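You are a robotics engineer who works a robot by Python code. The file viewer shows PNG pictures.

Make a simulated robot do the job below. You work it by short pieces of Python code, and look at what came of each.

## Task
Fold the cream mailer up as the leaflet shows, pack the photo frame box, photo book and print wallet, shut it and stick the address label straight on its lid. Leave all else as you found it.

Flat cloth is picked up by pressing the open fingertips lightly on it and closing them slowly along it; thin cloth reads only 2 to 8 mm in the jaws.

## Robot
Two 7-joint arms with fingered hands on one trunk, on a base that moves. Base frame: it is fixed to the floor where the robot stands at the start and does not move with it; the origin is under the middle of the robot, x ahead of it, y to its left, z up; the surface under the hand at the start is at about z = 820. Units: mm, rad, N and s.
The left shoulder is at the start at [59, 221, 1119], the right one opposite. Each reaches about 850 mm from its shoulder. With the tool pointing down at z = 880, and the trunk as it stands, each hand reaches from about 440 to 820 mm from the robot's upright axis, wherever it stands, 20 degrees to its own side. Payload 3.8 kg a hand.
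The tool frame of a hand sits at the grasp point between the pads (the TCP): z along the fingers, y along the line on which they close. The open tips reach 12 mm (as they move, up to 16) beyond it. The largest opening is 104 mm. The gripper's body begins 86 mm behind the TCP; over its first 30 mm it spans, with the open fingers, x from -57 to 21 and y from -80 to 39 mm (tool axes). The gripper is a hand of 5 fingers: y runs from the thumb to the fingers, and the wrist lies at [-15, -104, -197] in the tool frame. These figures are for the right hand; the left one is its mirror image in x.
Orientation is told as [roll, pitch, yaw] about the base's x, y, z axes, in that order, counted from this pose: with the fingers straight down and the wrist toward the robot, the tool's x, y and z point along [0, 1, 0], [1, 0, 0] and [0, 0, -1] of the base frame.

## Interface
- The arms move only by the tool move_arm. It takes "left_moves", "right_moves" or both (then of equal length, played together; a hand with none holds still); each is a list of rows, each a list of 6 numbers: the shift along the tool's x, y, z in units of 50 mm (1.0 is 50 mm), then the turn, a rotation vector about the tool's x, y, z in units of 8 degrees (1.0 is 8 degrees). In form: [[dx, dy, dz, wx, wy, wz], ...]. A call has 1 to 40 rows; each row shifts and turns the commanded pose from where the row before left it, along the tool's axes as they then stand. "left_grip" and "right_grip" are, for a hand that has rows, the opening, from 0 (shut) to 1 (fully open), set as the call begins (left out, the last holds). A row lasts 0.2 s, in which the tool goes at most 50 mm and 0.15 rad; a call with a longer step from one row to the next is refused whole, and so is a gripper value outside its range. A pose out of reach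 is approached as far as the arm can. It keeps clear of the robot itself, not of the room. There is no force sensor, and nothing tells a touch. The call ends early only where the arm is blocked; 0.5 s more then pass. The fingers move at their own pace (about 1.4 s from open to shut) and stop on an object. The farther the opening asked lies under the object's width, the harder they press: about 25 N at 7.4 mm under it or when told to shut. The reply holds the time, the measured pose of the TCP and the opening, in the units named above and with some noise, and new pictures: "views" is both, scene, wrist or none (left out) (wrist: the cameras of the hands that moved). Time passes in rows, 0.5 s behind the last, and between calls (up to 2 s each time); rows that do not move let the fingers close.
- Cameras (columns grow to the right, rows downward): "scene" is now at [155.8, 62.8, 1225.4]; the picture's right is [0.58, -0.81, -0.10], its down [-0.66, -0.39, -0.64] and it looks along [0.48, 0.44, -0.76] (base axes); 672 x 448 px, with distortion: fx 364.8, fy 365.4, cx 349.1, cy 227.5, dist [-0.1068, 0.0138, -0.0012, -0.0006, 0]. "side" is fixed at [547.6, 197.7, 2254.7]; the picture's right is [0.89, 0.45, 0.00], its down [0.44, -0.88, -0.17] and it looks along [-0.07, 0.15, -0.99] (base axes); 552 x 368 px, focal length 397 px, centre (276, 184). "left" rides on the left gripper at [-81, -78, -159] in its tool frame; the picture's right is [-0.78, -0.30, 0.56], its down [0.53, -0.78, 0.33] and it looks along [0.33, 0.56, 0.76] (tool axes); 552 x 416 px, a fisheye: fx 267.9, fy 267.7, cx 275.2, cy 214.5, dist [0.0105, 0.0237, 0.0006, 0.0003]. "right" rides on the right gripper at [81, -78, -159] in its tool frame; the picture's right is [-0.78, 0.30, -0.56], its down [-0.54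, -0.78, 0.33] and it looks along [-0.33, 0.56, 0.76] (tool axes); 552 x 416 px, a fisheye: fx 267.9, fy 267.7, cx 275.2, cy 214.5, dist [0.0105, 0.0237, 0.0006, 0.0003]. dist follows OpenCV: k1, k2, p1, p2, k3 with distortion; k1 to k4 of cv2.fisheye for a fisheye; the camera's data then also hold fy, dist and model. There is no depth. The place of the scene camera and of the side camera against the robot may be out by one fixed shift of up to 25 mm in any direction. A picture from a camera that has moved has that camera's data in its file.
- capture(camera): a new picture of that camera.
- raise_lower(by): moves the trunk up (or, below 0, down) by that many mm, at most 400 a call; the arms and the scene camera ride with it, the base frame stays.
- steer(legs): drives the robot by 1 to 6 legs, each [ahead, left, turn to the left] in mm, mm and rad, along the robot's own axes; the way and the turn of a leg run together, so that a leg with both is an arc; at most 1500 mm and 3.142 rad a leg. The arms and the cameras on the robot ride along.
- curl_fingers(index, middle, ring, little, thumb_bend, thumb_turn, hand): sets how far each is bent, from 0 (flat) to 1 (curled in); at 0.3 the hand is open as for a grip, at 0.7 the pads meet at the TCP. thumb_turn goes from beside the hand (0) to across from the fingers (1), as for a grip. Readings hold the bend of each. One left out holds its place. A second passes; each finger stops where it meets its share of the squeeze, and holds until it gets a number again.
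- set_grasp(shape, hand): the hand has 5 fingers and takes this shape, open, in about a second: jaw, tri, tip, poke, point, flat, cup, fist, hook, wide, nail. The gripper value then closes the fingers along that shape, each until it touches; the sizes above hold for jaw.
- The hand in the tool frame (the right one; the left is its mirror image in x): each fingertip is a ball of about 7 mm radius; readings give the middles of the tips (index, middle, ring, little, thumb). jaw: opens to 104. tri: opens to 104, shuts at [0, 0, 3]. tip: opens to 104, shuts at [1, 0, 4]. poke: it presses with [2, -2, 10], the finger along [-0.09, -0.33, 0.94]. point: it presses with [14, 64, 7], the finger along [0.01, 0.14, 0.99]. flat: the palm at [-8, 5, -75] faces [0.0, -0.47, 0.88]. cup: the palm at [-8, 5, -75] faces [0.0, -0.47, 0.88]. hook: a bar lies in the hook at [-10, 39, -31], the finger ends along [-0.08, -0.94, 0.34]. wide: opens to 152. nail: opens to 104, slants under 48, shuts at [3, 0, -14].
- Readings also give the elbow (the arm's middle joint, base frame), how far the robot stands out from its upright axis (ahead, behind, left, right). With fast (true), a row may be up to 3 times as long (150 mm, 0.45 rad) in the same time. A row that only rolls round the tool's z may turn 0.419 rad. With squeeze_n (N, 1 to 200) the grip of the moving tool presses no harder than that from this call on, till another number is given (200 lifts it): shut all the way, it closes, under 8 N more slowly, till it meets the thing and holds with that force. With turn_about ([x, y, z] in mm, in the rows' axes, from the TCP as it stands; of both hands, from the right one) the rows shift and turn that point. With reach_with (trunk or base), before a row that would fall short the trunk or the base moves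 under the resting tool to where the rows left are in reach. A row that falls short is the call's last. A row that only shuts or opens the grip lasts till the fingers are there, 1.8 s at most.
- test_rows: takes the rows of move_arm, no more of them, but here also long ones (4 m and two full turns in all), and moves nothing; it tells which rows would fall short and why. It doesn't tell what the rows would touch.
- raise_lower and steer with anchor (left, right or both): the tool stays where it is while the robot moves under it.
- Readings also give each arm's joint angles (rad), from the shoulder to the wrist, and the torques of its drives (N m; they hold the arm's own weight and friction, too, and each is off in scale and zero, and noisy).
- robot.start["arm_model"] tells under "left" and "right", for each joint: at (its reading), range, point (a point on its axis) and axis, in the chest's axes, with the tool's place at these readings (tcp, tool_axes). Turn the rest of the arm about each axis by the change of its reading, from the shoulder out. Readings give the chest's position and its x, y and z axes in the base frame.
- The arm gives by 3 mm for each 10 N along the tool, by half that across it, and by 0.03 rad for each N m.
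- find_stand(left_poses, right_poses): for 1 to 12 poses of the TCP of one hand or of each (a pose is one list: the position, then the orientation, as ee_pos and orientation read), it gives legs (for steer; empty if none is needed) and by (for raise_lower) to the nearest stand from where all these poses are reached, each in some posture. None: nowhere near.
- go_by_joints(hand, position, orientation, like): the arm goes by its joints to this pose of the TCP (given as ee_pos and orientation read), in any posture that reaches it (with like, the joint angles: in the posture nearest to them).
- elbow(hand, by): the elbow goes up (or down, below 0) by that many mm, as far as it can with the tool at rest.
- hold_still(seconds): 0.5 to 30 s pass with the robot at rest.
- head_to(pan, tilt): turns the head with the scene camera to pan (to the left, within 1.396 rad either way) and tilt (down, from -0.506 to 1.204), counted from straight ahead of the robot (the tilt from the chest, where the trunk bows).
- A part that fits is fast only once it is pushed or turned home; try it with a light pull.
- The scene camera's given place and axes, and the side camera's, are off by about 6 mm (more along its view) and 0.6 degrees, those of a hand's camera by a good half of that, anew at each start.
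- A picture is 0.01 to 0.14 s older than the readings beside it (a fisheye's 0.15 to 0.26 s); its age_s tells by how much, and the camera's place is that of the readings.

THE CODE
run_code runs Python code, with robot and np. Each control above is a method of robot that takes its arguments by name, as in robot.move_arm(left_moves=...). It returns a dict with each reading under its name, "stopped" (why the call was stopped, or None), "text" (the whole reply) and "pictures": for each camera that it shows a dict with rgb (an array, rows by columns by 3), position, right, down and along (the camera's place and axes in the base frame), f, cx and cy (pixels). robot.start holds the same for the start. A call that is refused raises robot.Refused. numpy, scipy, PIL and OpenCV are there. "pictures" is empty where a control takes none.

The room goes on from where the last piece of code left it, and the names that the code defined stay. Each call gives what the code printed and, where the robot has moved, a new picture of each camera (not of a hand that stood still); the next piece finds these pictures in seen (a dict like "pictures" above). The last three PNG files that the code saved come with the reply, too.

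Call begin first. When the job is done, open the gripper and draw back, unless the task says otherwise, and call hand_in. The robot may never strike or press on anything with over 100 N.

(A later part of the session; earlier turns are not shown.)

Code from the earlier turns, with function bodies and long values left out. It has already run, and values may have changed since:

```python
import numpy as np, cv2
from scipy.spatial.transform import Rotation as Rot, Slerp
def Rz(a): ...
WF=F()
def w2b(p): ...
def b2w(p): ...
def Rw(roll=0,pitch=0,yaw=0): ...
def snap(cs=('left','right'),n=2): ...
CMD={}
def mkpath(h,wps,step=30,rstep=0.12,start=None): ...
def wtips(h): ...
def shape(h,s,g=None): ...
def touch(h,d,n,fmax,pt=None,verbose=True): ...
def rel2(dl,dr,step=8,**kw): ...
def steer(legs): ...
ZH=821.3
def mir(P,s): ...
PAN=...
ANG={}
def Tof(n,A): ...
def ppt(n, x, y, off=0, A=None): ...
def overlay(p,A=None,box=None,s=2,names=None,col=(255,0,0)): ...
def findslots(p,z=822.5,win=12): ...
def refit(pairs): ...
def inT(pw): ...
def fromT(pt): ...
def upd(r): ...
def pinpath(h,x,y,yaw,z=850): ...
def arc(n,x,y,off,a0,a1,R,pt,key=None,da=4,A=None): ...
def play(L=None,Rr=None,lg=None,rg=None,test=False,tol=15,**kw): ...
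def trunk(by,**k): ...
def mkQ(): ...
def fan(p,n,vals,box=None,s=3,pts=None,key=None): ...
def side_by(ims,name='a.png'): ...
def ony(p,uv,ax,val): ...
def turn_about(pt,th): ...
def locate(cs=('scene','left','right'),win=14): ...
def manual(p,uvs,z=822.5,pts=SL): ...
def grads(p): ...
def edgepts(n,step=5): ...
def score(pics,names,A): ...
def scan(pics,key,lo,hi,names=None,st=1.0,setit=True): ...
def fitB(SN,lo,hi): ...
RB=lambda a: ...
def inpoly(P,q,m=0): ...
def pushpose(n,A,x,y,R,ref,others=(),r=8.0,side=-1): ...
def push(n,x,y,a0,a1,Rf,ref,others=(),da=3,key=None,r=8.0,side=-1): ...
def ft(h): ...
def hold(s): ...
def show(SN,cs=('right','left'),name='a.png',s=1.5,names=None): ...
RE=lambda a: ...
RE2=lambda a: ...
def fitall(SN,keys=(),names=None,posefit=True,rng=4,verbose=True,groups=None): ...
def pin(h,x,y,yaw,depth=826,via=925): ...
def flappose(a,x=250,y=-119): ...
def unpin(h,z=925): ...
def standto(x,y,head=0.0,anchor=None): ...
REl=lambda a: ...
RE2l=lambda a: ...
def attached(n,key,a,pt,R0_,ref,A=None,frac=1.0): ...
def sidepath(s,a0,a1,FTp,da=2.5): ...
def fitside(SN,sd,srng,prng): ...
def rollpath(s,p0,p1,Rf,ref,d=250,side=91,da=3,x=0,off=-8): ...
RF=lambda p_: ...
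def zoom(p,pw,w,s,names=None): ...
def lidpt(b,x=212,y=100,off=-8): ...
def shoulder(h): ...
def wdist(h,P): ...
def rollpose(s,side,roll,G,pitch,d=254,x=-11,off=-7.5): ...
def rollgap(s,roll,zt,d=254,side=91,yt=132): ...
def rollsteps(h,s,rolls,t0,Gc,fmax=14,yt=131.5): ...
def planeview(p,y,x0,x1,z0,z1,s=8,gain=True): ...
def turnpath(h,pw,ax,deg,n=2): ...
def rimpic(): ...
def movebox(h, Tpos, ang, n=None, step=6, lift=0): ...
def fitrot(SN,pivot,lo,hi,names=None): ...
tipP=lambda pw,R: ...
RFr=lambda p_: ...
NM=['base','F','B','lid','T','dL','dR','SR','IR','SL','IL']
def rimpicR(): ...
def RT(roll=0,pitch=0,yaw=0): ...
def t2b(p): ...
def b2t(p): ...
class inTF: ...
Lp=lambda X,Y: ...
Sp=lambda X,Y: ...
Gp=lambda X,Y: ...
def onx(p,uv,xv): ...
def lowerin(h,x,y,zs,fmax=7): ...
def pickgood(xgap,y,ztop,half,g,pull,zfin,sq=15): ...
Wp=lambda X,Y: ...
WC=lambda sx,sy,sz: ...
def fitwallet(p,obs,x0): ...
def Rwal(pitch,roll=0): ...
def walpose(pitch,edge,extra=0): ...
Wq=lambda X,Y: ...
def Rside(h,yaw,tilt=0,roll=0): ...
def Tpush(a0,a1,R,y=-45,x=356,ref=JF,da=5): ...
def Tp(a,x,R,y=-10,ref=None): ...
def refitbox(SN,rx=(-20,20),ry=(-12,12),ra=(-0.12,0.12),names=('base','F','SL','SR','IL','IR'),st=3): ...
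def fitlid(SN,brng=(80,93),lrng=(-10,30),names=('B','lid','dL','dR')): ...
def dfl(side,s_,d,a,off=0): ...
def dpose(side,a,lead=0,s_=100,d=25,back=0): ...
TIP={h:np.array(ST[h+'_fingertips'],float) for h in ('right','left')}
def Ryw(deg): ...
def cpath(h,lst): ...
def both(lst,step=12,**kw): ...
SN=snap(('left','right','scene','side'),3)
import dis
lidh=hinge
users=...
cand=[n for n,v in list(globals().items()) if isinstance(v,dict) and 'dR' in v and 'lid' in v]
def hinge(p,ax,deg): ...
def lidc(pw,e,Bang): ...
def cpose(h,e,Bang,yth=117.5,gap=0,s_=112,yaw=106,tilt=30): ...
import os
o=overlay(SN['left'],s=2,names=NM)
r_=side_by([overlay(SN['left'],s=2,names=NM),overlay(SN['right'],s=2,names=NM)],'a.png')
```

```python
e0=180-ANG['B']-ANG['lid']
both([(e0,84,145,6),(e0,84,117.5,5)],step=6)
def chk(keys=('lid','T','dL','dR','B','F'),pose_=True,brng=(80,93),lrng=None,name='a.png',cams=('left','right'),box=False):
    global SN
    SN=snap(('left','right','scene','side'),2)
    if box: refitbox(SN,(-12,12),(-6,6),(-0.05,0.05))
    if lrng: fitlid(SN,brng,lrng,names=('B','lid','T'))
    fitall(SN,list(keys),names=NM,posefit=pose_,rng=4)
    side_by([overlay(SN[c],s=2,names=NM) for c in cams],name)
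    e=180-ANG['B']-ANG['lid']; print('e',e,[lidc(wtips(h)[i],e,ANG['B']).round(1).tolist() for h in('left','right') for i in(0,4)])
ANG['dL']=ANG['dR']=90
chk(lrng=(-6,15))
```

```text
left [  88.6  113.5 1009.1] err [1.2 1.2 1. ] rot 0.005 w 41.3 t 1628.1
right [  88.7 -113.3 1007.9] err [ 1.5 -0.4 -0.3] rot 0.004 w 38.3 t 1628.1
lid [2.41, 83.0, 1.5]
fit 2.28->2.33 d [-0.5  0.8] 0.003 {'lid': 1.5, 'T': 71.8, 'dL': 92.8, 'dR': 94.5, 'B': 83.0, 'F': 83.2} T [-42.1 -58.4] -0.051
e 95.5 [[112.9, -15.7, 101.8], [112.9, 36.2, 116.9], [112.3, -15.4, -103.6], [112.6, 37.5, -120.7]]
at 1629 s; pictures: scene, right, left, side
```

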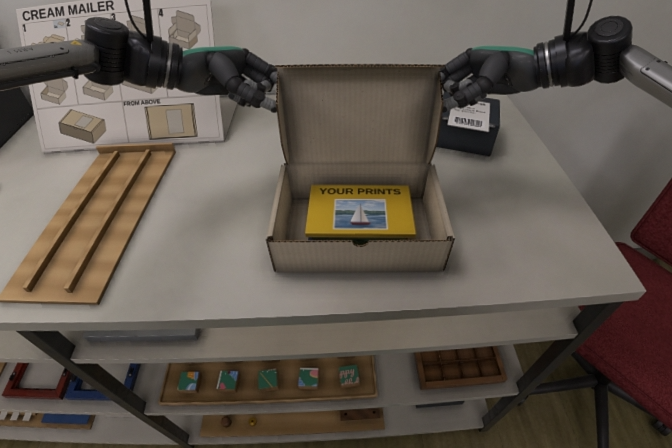

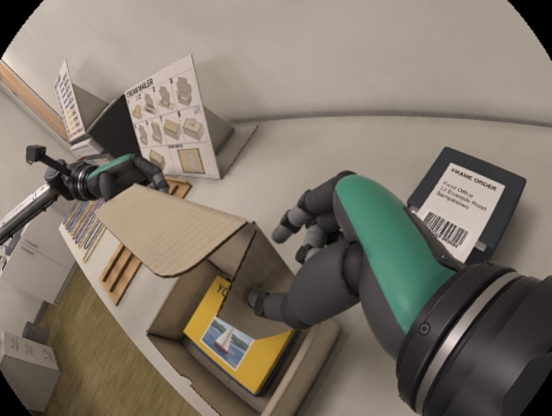

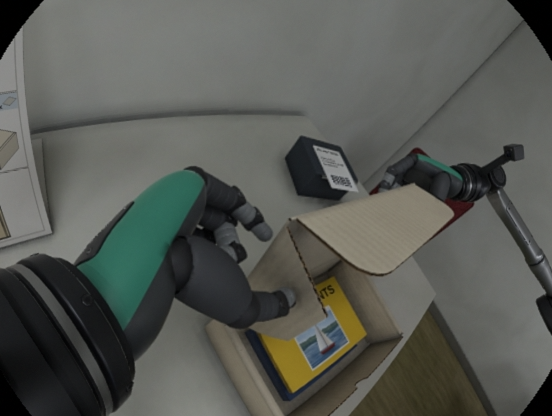

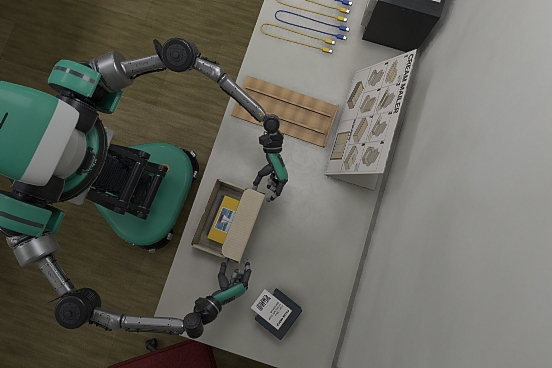

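View /workdir/runs/start0/a.png

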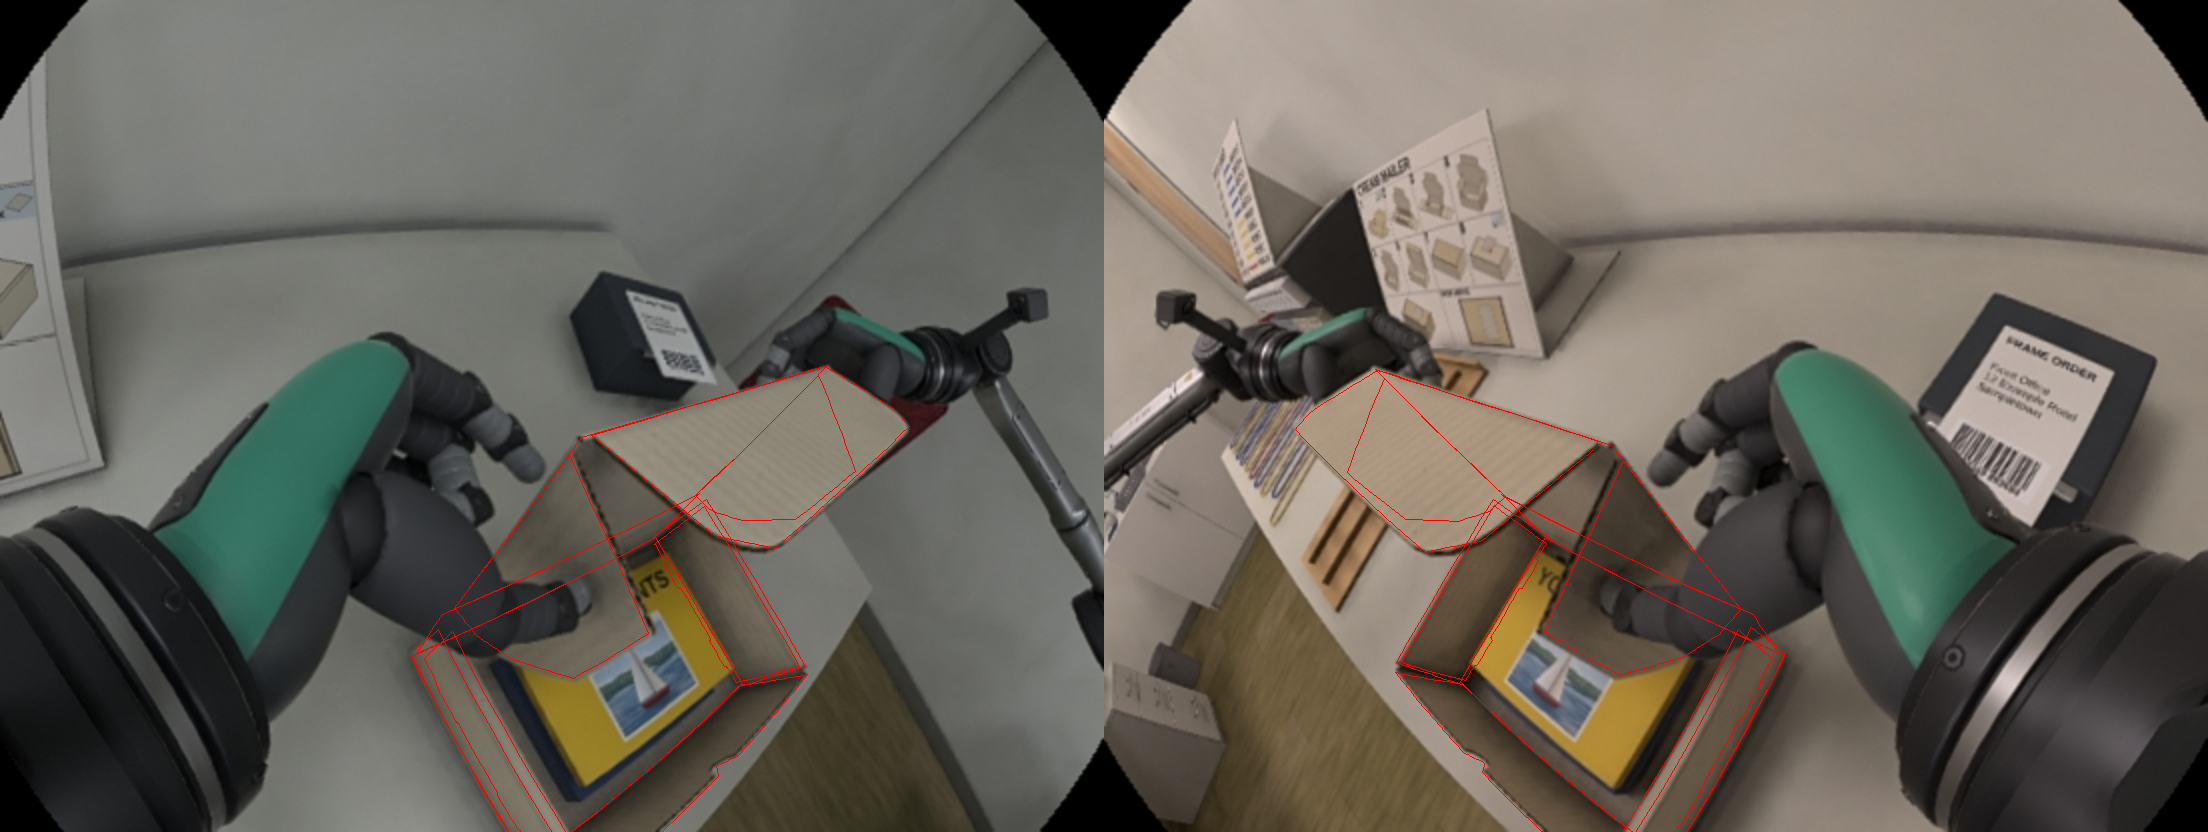

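```python
both([(88,85,118,4),(80,86,118,3),(72,86.5,118,3),(64,87,118,3)],step=5)
ANG['lid']=28
chk(lrng=(10,40),box=False)
```

```text
left [ 22.4 114.1 991.4] err [1.7 1.2 0.8] rot 0.006 w 38.1 t 1632.3
right [  22.4 -112.9  990.8] err [1.9 0.5 0.2] rot 0.002 w 30.4 t 1632.3
lid [1.86, 90.5, 20.5]
fit 1.59->2.03 d [-5.5  0. ] -0.022 {'lid': 19.0, 'T': 70.8, 'dL': 90.2, 'dR': 96.2, 'B': 90.5, 'F': 82.5} T [-47.6 -58.1] -0.074
e 70.5 [[109.7, -7.0, 105.2], [105.3, 44.0, 120.5], [107.3, -7.7, -102.2], [103.0, 33.6, -116.8]]
at 1633 s; pictures: scene, right, left, side
```

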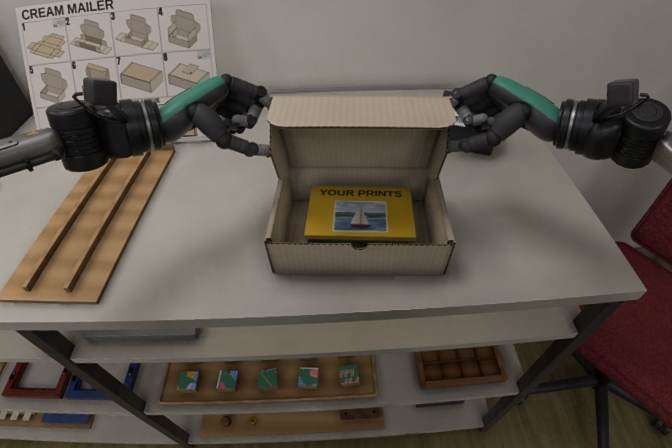

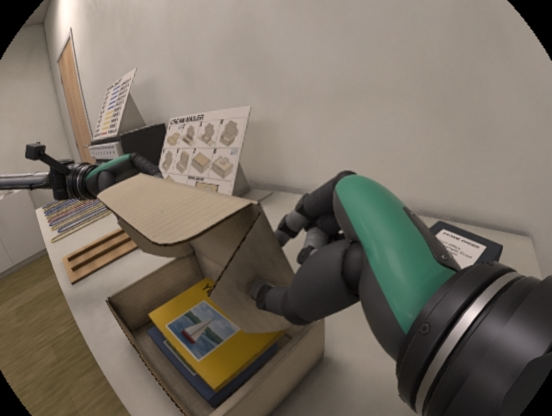

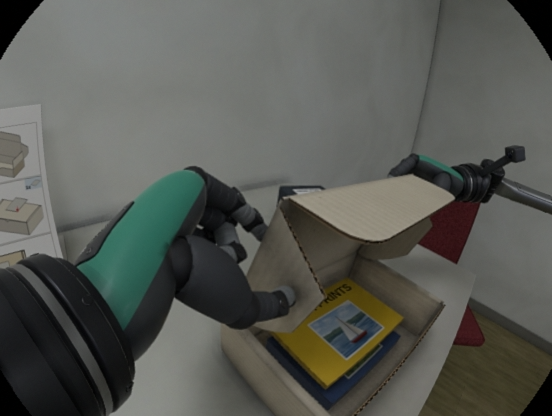

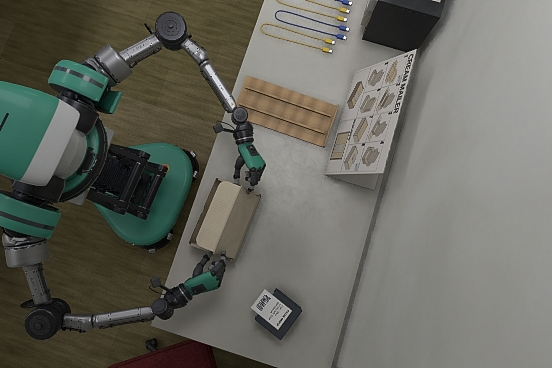

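View /workdir/runs/start0/a.png

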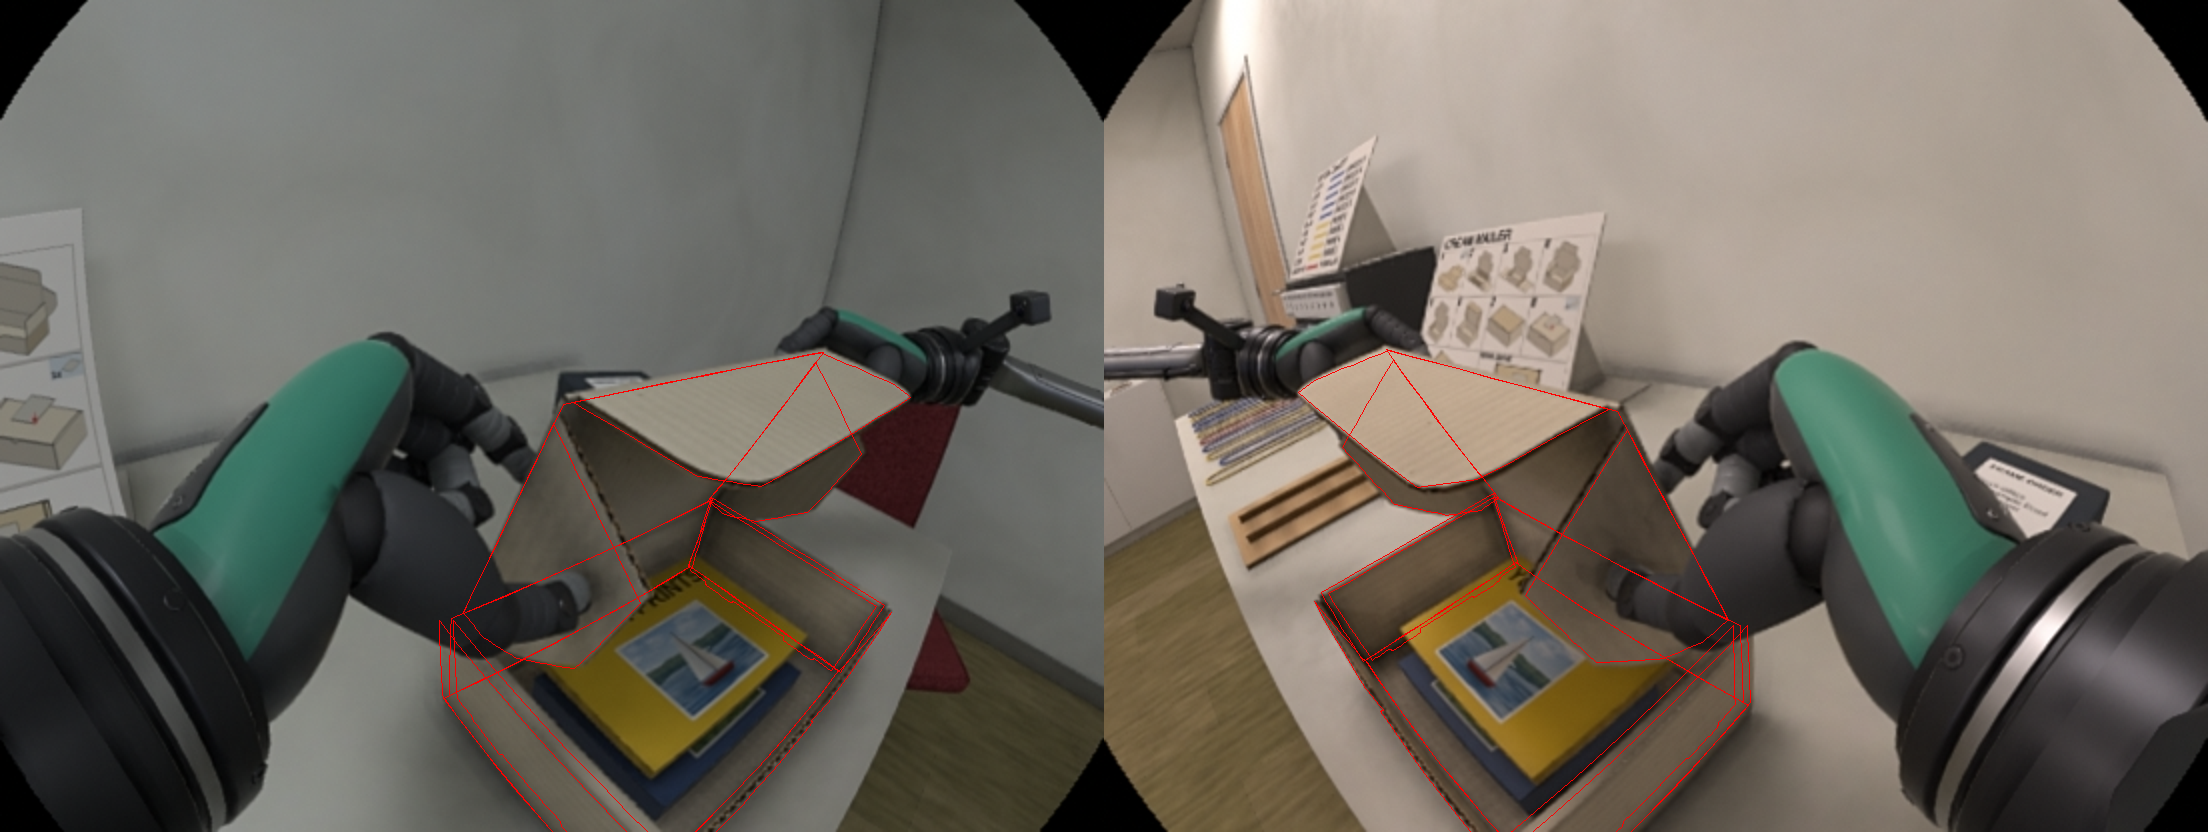

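```python
H=lidh(90.5)
play(L=turnpath('left',H,(0,1,0),-18,9),Rr=turnpath('right',H,(0,1,0),-18,9))
ANG['lid']=37
chk(lrng=(25,48),brng=(85,94),box=True)
```

```text
left [ -2.2 113.7 969. ] err [ 1.2  0.3 -0.1] rot 0.002 w 37.3 t 1635.1
right [   2.2 -113.5  970.9] err [ 1.  -0.6  0.3] rot 0.008 w 28.8 t 1635.1
box [1.698, -3.0, 0.0, 0.0]
fit 1.70->1.75 d [-0.5  0.2] 0.006 {'F': 84.0} T [-51.1 -57.6] -0.068
lid [2.11, 89.5, 38.5]
fit 1.80->1.85 d [-0.8  0.2] 0.004 {'lid': 38.0, 'T': 71.2, 'dL': 95.2, 'dR': 94.2, 'B': 89.5, 'F': 84.8} T [-51.8 -57.3] -0.064
e 52.5 [[106.5, -6.6, 104.2], [101.6, 37.2, 117.6], [106.4, -7.4, -105.3], [101.7, 33.7, -118.4]]
at 1636 s; pictures: scene, right, left, side
```

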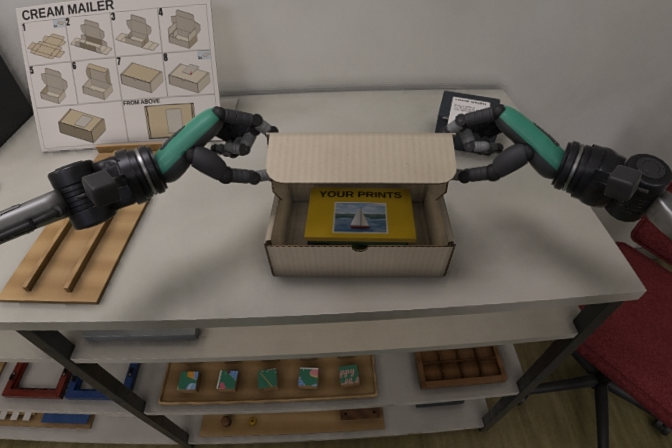

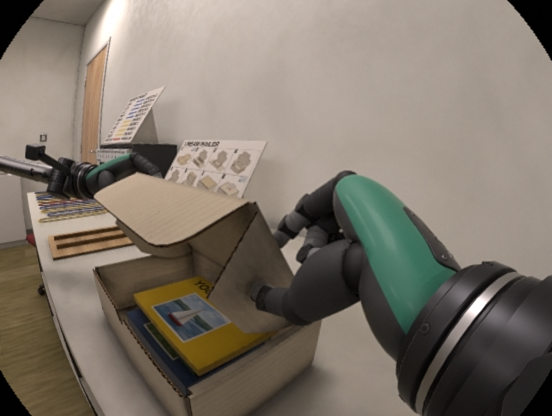

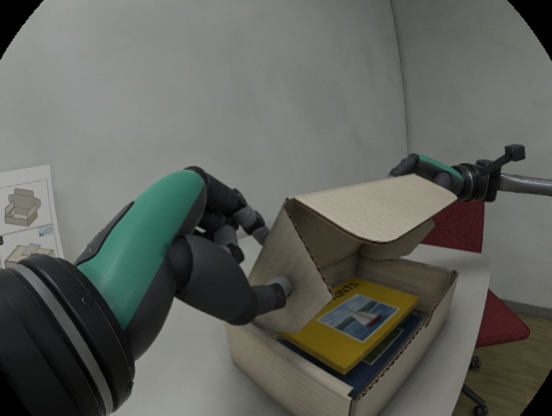

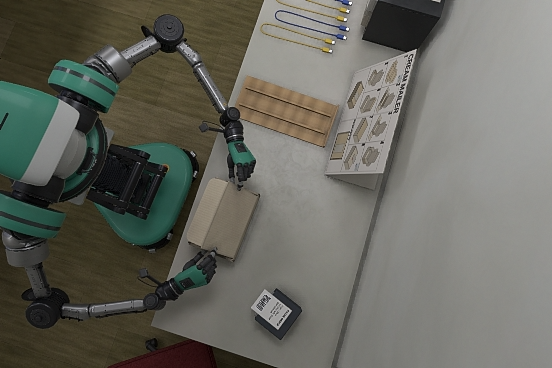

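View /workdir/runs/start0/a.png

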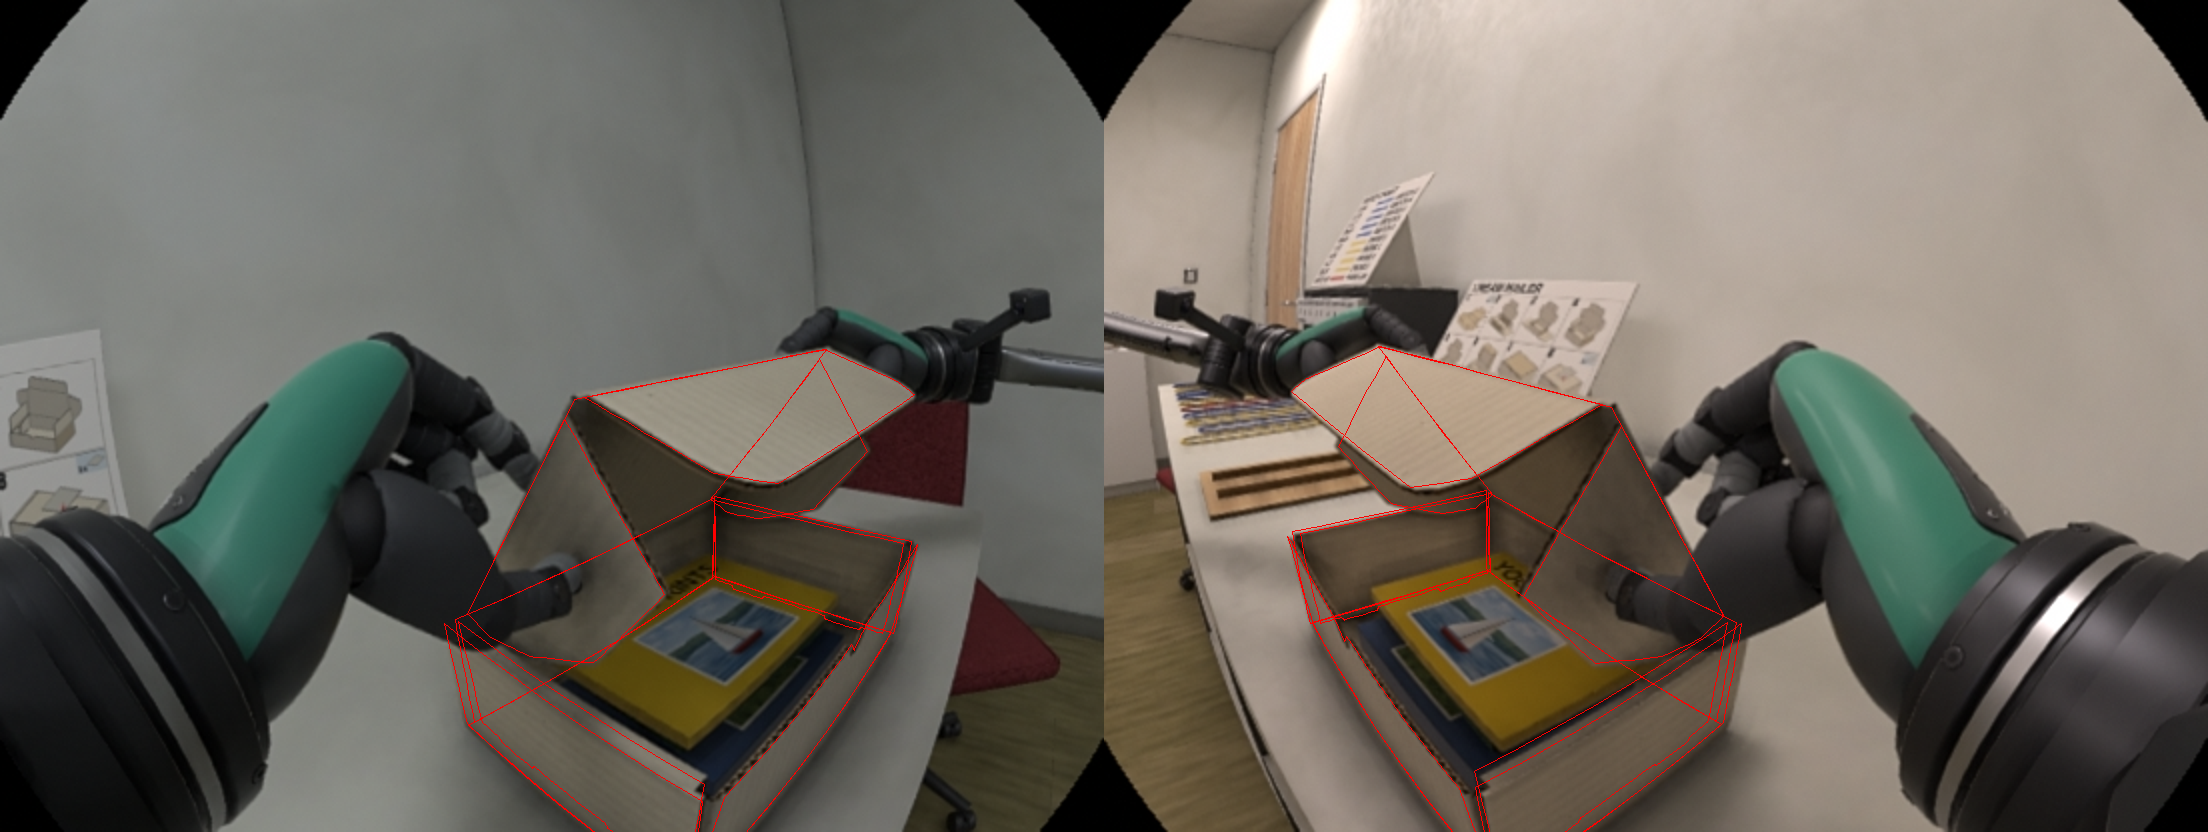

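```python
H=lidh(89.5)
PL=turnpath('left',H,(0,1,0),-17,9); PR=turnpath('right',H,(0,1,0),-17,9)
ey=Rz(WF.a)@np.array([0,1.,0])
PL=[(p+ey*min(2.5,1.0*(i+1)),R) for i,(p,R) in enumerate(PL)]; PR=[(p-ey*min(2.5,1.0*(i+1)),R) for i,(p,R) in enumerate(PR)]
play(L=PL,Rr=PR)
ANG['lid']=54; ANG['dL']=ANG['dR']=91
chk(lrng=(45,62),brng=(85,94),box=True)
```

```text
left [-14.9 115.3 944.3] err [ 1.6 -0.1  1. ] rot 0.002 w 38.8 t 1637.9
right [ -13.2 -115.2  945.3] err [ 1.5  0.7 -0.1] rot 0.008 w 28.8 t 1637.9
box [1.573, 0.0, 3.0, 0.0]
fit 1.57->1.61 d [ 0.5 -1.5] -0.003 {'F': 84.8} T [-51.2 -55.8] -0.066
lid [2.1, 89.5, 54.0]
fit 1.74->1.76 d [-0.2  0. ] 0.001 {'lid': 54.0, 'T': 71.8, 'dL': 97.2, 'dR': 91.2, 'B': 89.5, 'F': 84.8} T [-51.5 -55.8] -0.065
e 36.5 [[106.0, -7.5, 103.4], [100.7, 41.8, 118.3], [105.3, -7.2, -106.8], [99.7, 36.8, -121.3]]
at 1638 s; pictures: scene, right, left, side
```

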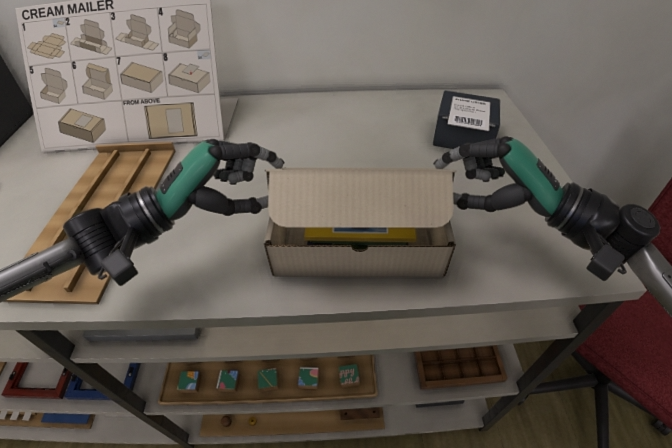

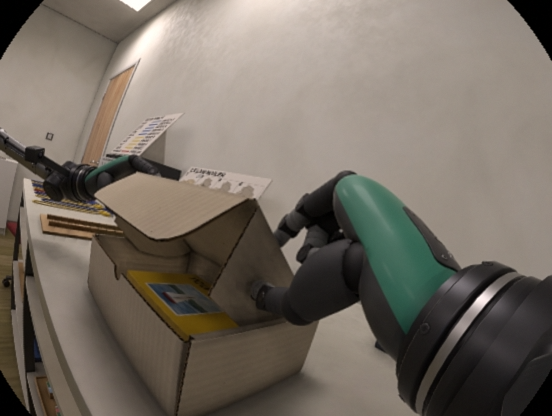

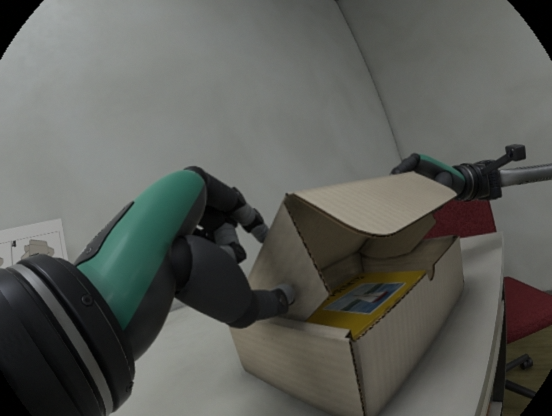

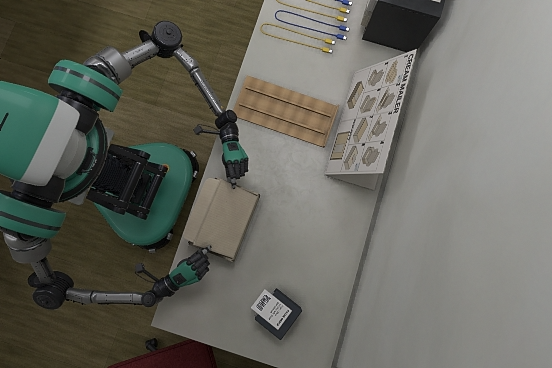

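View /workdir/runs/start0/a.png

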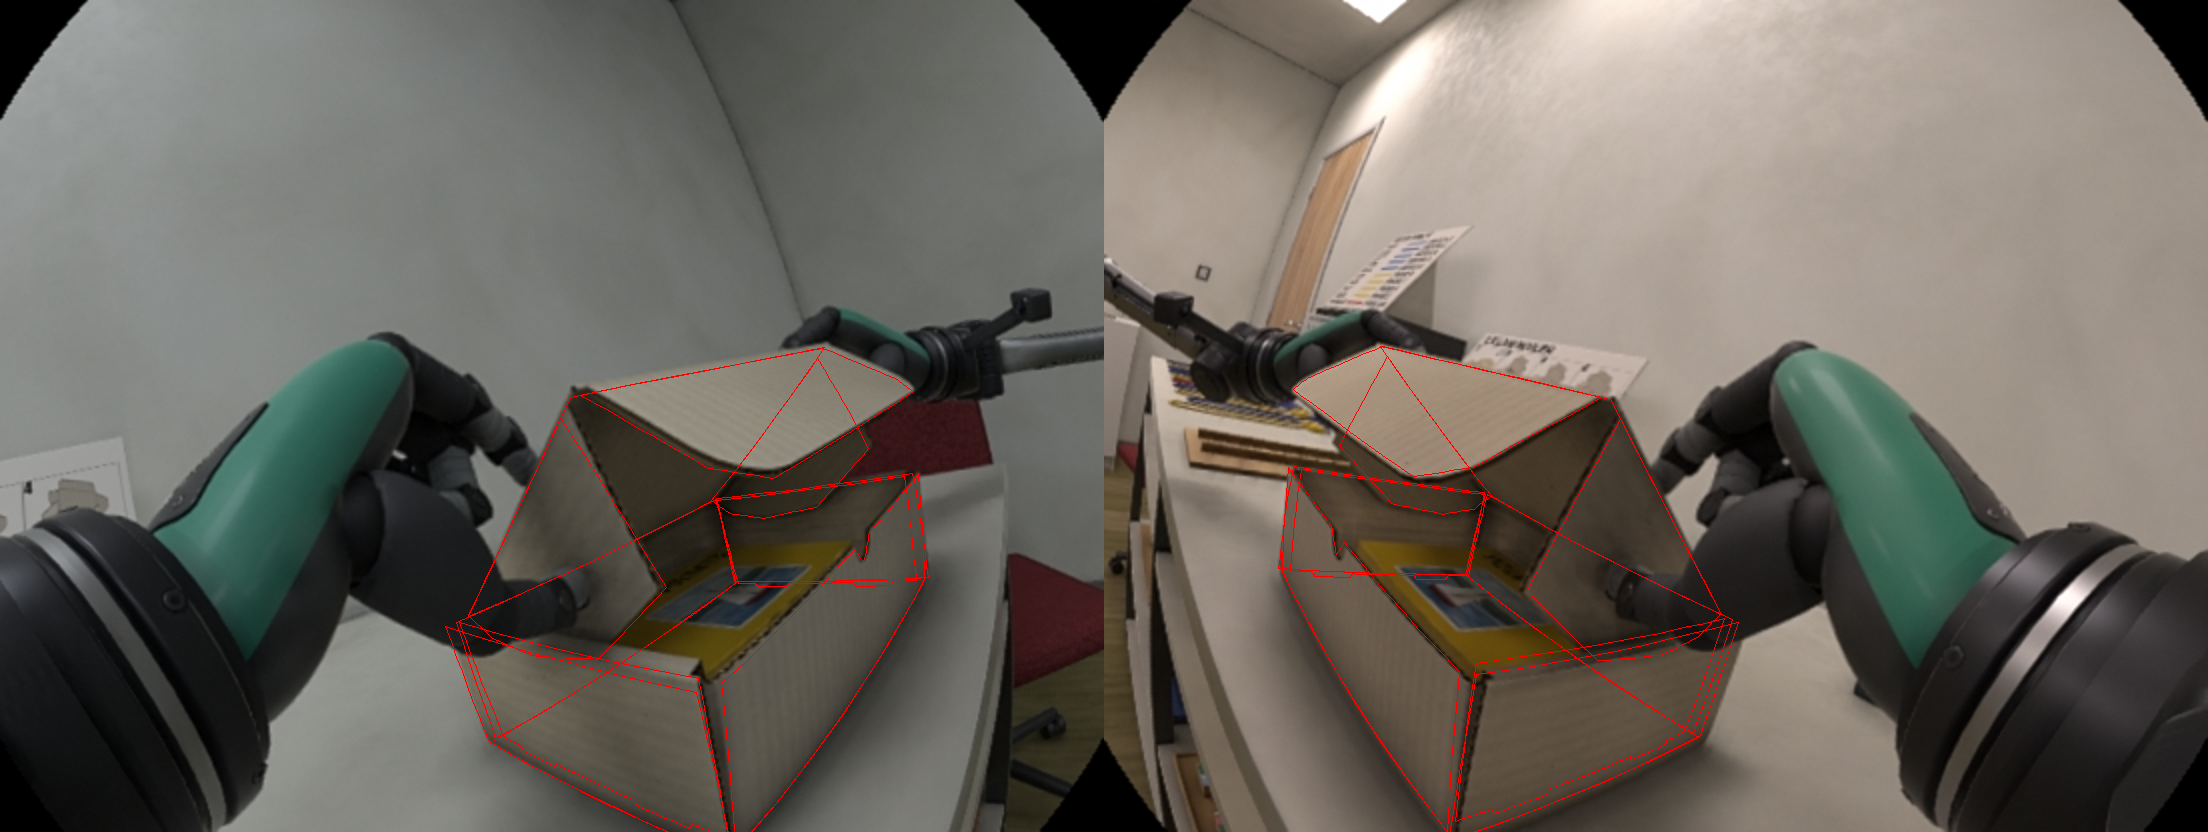

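```python
e=np.radians(36.5); u=np.array([-np.cos(e),0,np.sin(e)]); nn=np.array([-np.sin(e),0,-np.cos(e)])
play(L=turnpath('left',wtips('left')[0],-u,11,3),Rr=turnpath('right',wtips('right')[0],u,11,3))
print([lidc(wtips(h)[i],36.5,89.5).round(1).tolist() for h in('left','right') for i in(0,4)])
hold(10)
H=lidh(89)
play(L=turnpath('left',H,(0,1,0),24,8),Rr=turnpath('right',H,(0,1,0),24,8))
ANG['dL']=ANG['dR']=88
SN=snap(('left','right','scene','side'),2)
fitlid(SN,(82,92),(28,58),names=('B','lid','T'))
fitall(SN,['lid','T','dL','dR','B','F'],names=NM,posefit=True,rng=3)
e=180-ANG['B']-ANG['lid']; print('e',e,[lidc(wtips(h)[i],e,ANG['B']).round(1).tolist() for h in('left','right') for i in(0,4)])
```

```text
left [-15.  118.2 946.2] err [ 0.5 -0.3  1. ] rot 0.005 w 41.7 t 1639.5
right [ -11.8 -120.4  946.8] err [ 1.6  1.  -0.5] rot 0.007 w 40.4 t 1639.5
[[108.0, -9.5, 102.6], [101.1, 40.4, 127.7], [105.8, -11.0, -105.4], [99.5, 36.8, -130.8]]
left [ 16.  118.6 980.7] err [2.5 0.1 1.1] rot 0.004 w 40.4 t 1651.5
right [  17.8 -121.1  981.1] err [1.6 0.3 0.4] rot 0.005 w 41.3 t 1651.5
lid [1.98, 91.0, 44.5]
fit 1.62->1.70 d [-1.1 -2.5] -0.001 {'lid': 44.8, 'T': 72.2, 'dL': 87.4, 'dR': 89.0, 'B': 91.0, 'F': 84.4} T [-52.8 -58.2] -0.066
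e 44.25 [[98.9, -42.1, 106.4], [105.7, 6.8, 130.5], [96.7, -42.9, -102.7], [103.6, 5.2, -128.8]]
at 1652 s; pictures: scene, right, left, side
```

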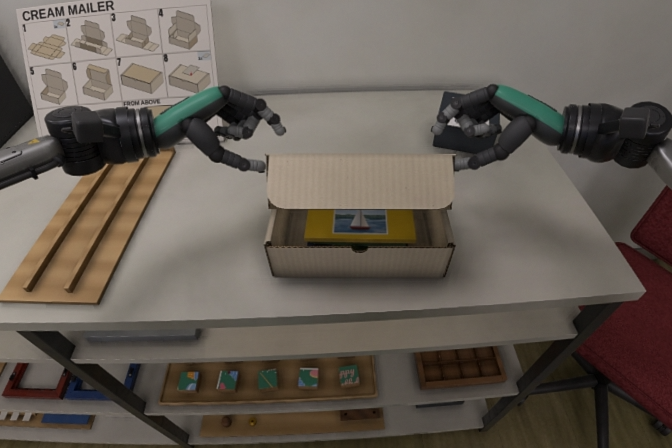

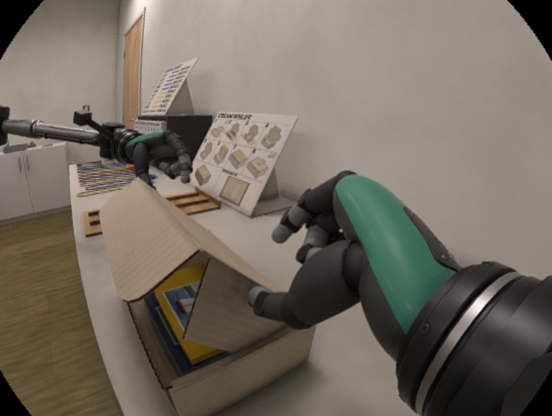

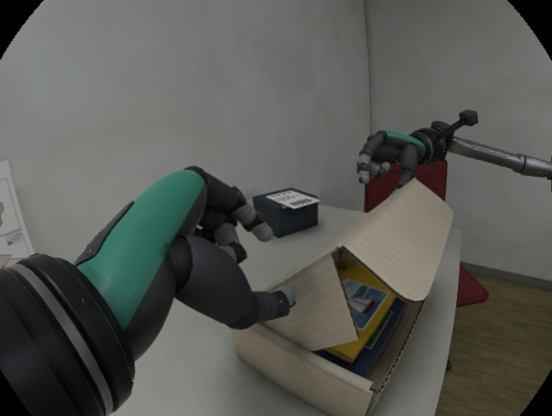

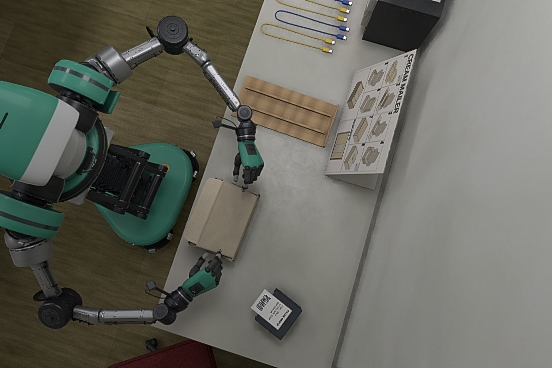

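```python
p,R=CMD['left']; PL=mkpath('left',[(p+Rz(WF.a)@np.array([0,40,40.]),R,15)])
p,R=CMD['right']; PR=mkpath('right',[(p+Rz(WF.a)@np.array([0,-40,40.]),R,15)])
play(L=PL,Rr=PR)
def Rx_(d): return Rot.from_rotvec([np.radians(d),0,0]).as_matrix()
def Rback(roll,pitch): return Rz(WF.a)@Ryw(pitch)@Rx_(roll)@Rz(-WF.a)@Rw(0,0,-90)
LT=np.array([[-6,59,3.],[0,-60,2.]])
for roll in (0,-15):
  for pitch in (0,-10,-20):
    R=Rback(roll,pitch); p=w2b([90,-50,884])-R@LT[0]
    P=mkpath('left',[(p+[0,0,90],R),(p,R)])
    try: ok=play(L=P,test=True)
    except Exception as ex: ok=str(ex)[:100]
    print(roll,pitch,ok,b2w(p+R@LT[1]),b2w(p+R@np.array([15,-104,-197])))
```

```text
left [  16.9  159.6 1019.2] err [ 2.4 -1.4 -0.4] rot 0.002 w 40.4 t 1653.2
right [  20.9 -159.3 1022.6] err [ 3.4 -0.4  1.9] rot 0.003 w 41.3 t 1653.2
0 0 True [ 96.  69. 885.] [ 111.  113. 1084.]
0 -10 True [ 95.7  69.  886. ] [  76.   113.  1084.6]
0 -20 True [ 95.3  69.  887. ] [  41.3  113.  1079.1]
-15 0 True [ 96.   65.2 854.2] [ 111.   159.2 1035. ]
-15 -10 True [101.1  65.2 855.7] [  84.5  159.2 1036.4]
-15 -20 True [105.8  65.2 858. ] [  58.1  159.2 1033.1]
at 1653 s; pictures: scene, right, left, side
```

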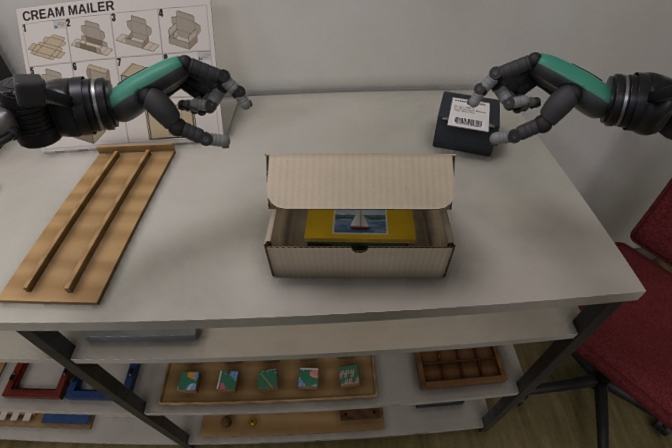

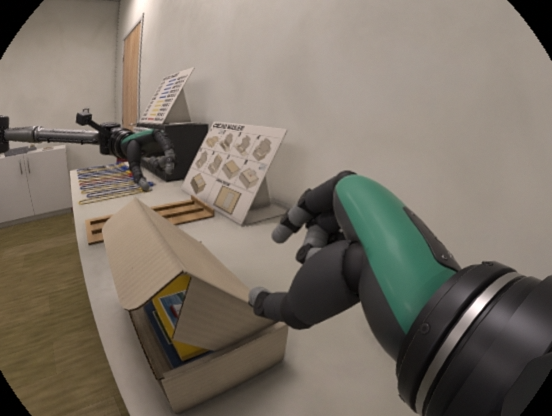

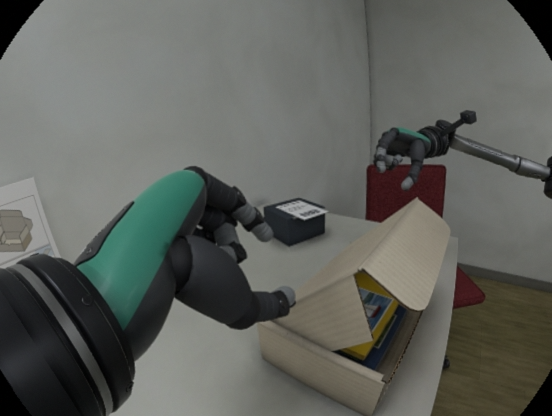

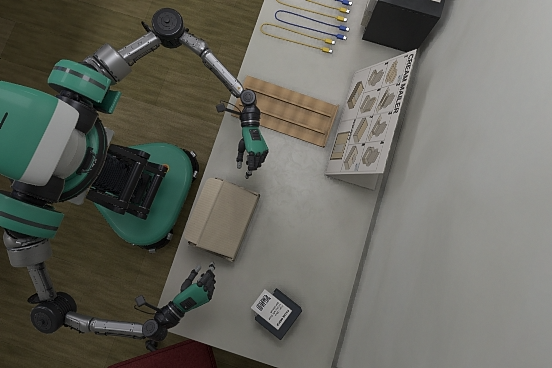

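```python
shape('left','jaw',1.0)
R=Rz(np.radians(-2.0))@Rback(-4,-3); p=w2b([91,-52,880])-R@LT[0]
print(b2w(p+R@LT[1]))
up=np.array([0,0,1.]); ex=Rz(WF.a)@np.array([1.,0,0])
play(L=mkpath('left',[(w2b([90,130,1040]),Rback(-30,-3)),(p+110*up+20*ex,R,25),(p+15*ex+5*up,R,15),(p,R,5)]),lg=1.0)
print(wtips('left'))
def tposeR(e,t,Bang,dc=33,y=-15,gap=0,back=0):
    # thumb on the tuck flap, index on the lid top
    a=np.radians(t); th=np.array([153.5,0])+dc*np.array([np.cos(a),np.sin(a)])+8.5*np.array([np.sin(a),-np.cos(a)])
    L_=np.linalg.norm(TIP['right'][0]-TIP['right'][4]); dd=-8.5-gap-th[1]; ix=th+[-np.sqrt(L_**2-dd**2),dd]
    er=np.radians(e); u=np.array([-np.cos(er),0,np.sin(er)]); n_=np.array([-np.sin(er),0,-np.cos(er)])
    P1=lidh(Bang)+th[0]*u+th[1]*n_+[0,y,0]; P2=lidh(Bang)+ix[0]*u+ix[1]*n_+[0,y,0]
    yv=(P2-P1)/np.linalg.norm(P2-P1); xv=np.array([0,1.,0]); R=Rz(WF.a)@np.array([xv,yv,np.cross(xv,yv)]).T
    return (w2b(P1)-R@TIP['right'][4]-back*R[:,2],R)
for a in [(44,72,91),(34,72,90),(31,100,86),(25,100,86),(16,100,86)]:
    p,R=tposeR(*a); print(a,b2w(p),np.degrees(np.arctan2((Rz(-WF.a)@R[:,2])[0],-R[2,2])).round(1),b2w(p+R@np.array([-15,-104,-197])))
P=mkpath('right',[(w2b([-40,-110,1070]),Rw(0,-30,40)),tposeR(44,72,91,back=40)]+[tposeR(*a) for a in [(44,72,91),(34,72,90),(31,100,86),(25,100,86),(16,100,86)]])
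print(play(Rr=P,test=True))
```

```text
[101.5  66.5 873. ]
left hand would fall short: row 13, 14 (row 13: the arm is stretched; short by 16.0 mm and 0.052 rad; another posture of the arm reaches the last pose; with reach_with the robot looks for a place from which the rows are in reach)
left fingertips at the last pose, as now bent (base frame): [[437.0, 167.0, 881.0], [454.0, 167.0, 881.0], [469.0, 168.0, 885.0], [483.0, 175.0, 904.0], [436.0, 284.0, 874.0]]
Traceback (most recent call last):
  File "code197", line 5, in <module>
    play(L=mkpath('left',[(w2b([90,130,1040]),Rback(-30,-3)),(p+110*up+20*ex,R,25),(p+15*ex+5*up,R,15),(p,R,5)]),lg=1.0)
    ~~~~^^^^^^^^^^^^^^^^^^^^^^^^^^^^^^^^^^^^^^^^^^^^^^^^^^^^^^^^^^^^^^^^^^^^^^^^^^^^^^^^^^^^^^^^^^^^^^^^^^^^^^^^^^^^^^^^
RuntimeError: not in reach; nothing moved
at 1655 s; pictures: scene, left, side
```

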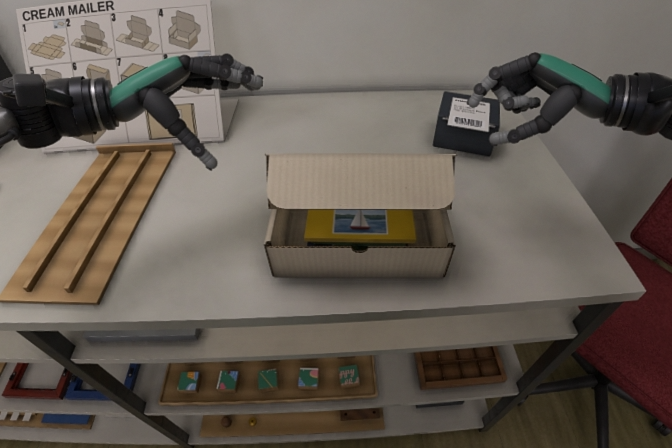

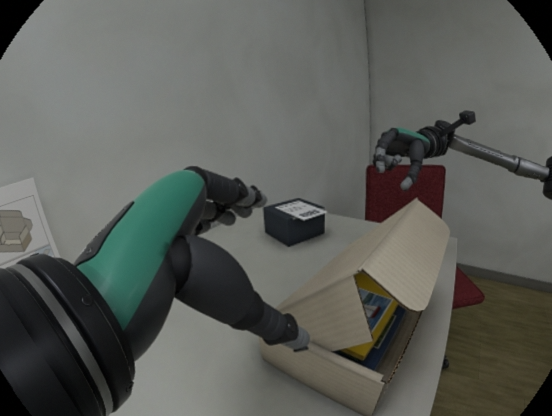

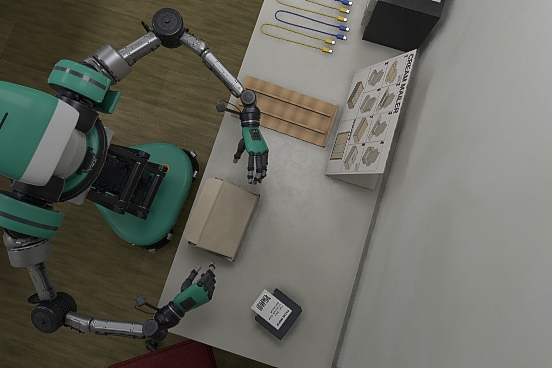

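```python
R=Rz(np.radians(2.5))@Rback(-4,-9); p=w2b([92,-52,881])-R@LT[0]
print(b2w(p+R@LT[1]))
play(L=mkpath('left',[(w2b([70,130,1040]),Rback(-30,-12)),(p+90*up+5*ex,Rz(np.radians(2.5))@Rback(-8,-14),25),(p+7*ex+20*up,R,15),(p,R,5)]),lg=1.0)
print(wtips('left'))
def tposeR(e,t,Bang,dc=33,y=-15,gap=0,back=0):
    a=np.radians(t); th=np.array([153.5,0])+dc*np.array([np.cos(a),np.sin(a)])+8.5*np.array([np.sin(a),-np.cos(a)])
    L_=np.linalg.norm(TIP['right'][0]-TIP['right'][4]); dd=-8.5-gap-th[1]; ix=th+[-np.sqrt(L_**2-dd**2),dd]
    er=np.radians(e); u=np.array([-np.cos(er),0,np.sin(er)]); n_=np.array([-np.sin(er),0,-np.cos(er)])
    P1=lidh(Bang)+th[0]*u+th[1]*n_+[0,y,0]; P2=lidh(Bang)+ix[0]*u+ix[1]*n_+[0,y,0]
    yv=(P2-P1)/np.linalg.norm(P2-P1); xv=np.array([0,1.,0]); R=Rz(WF.a)@np.array([xv,yv,np.cross(xv,yv)]).T
    return (w2b(P1)-R@TIP['right'][4]-back*R[:,2],R)
for a in [(44,72,91),(34,72,90),(31,100,86),(25,100,86),(16,100,86)]:
    p,R=tposeR(*a); print(a,b2w(p),np.degrees(np.arctan2((Rz(-WF.a)@R[:,2])[0],-R[2,2])).round(1),b2w(p+R@np.array([-15,-104,-197])))
P=mkpath('right',[(w2b([-40,-110,1070]),Rw(0,-30,40)),tposeR(44,72,91,back=40)]+[tposeR(*a) for a in [(44,72,91),(34,72,90),(31,100,86),(25,100,86),(16,100,86)]])
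print(play(Rr=P,test=True))
```

```text
[ 93.9  67.  874.7]
left [ 97.2   6.9 882.2] err [ 1.7 -0.3  1.4] rot 0.003 w 103.9 t 1660.4
[[ 93.5 -51.2 882.5]
 [110.  -51.9 884.1]
 [125.7 -50.8 890.5]
 [137.1 -44.3 910.2]
 [ 95.7  66.3 876. ]]
(44, 72, 91) [-39.3 -15.  996.4] -0.1 [-143.1  -30.  1193.5]
(34, 72, 90) [-54.  -15.  974.6] 9.9 [-190.4  -30.  1150.7]
(31, 100, 86) [-43.9 -15.  958.5] 21.3 [-212.2  -30.  1104.3]
(25, 100, 86) [-49.9 -15.  944.8] 27.3 [-232.6  -30.  1072.2]
(16, 100, 86) [-56.2 -15.  923.3] 36.3 [-256.6  -30.  1020.6]
True
at 1660 s; pictures: scene, left, side
```

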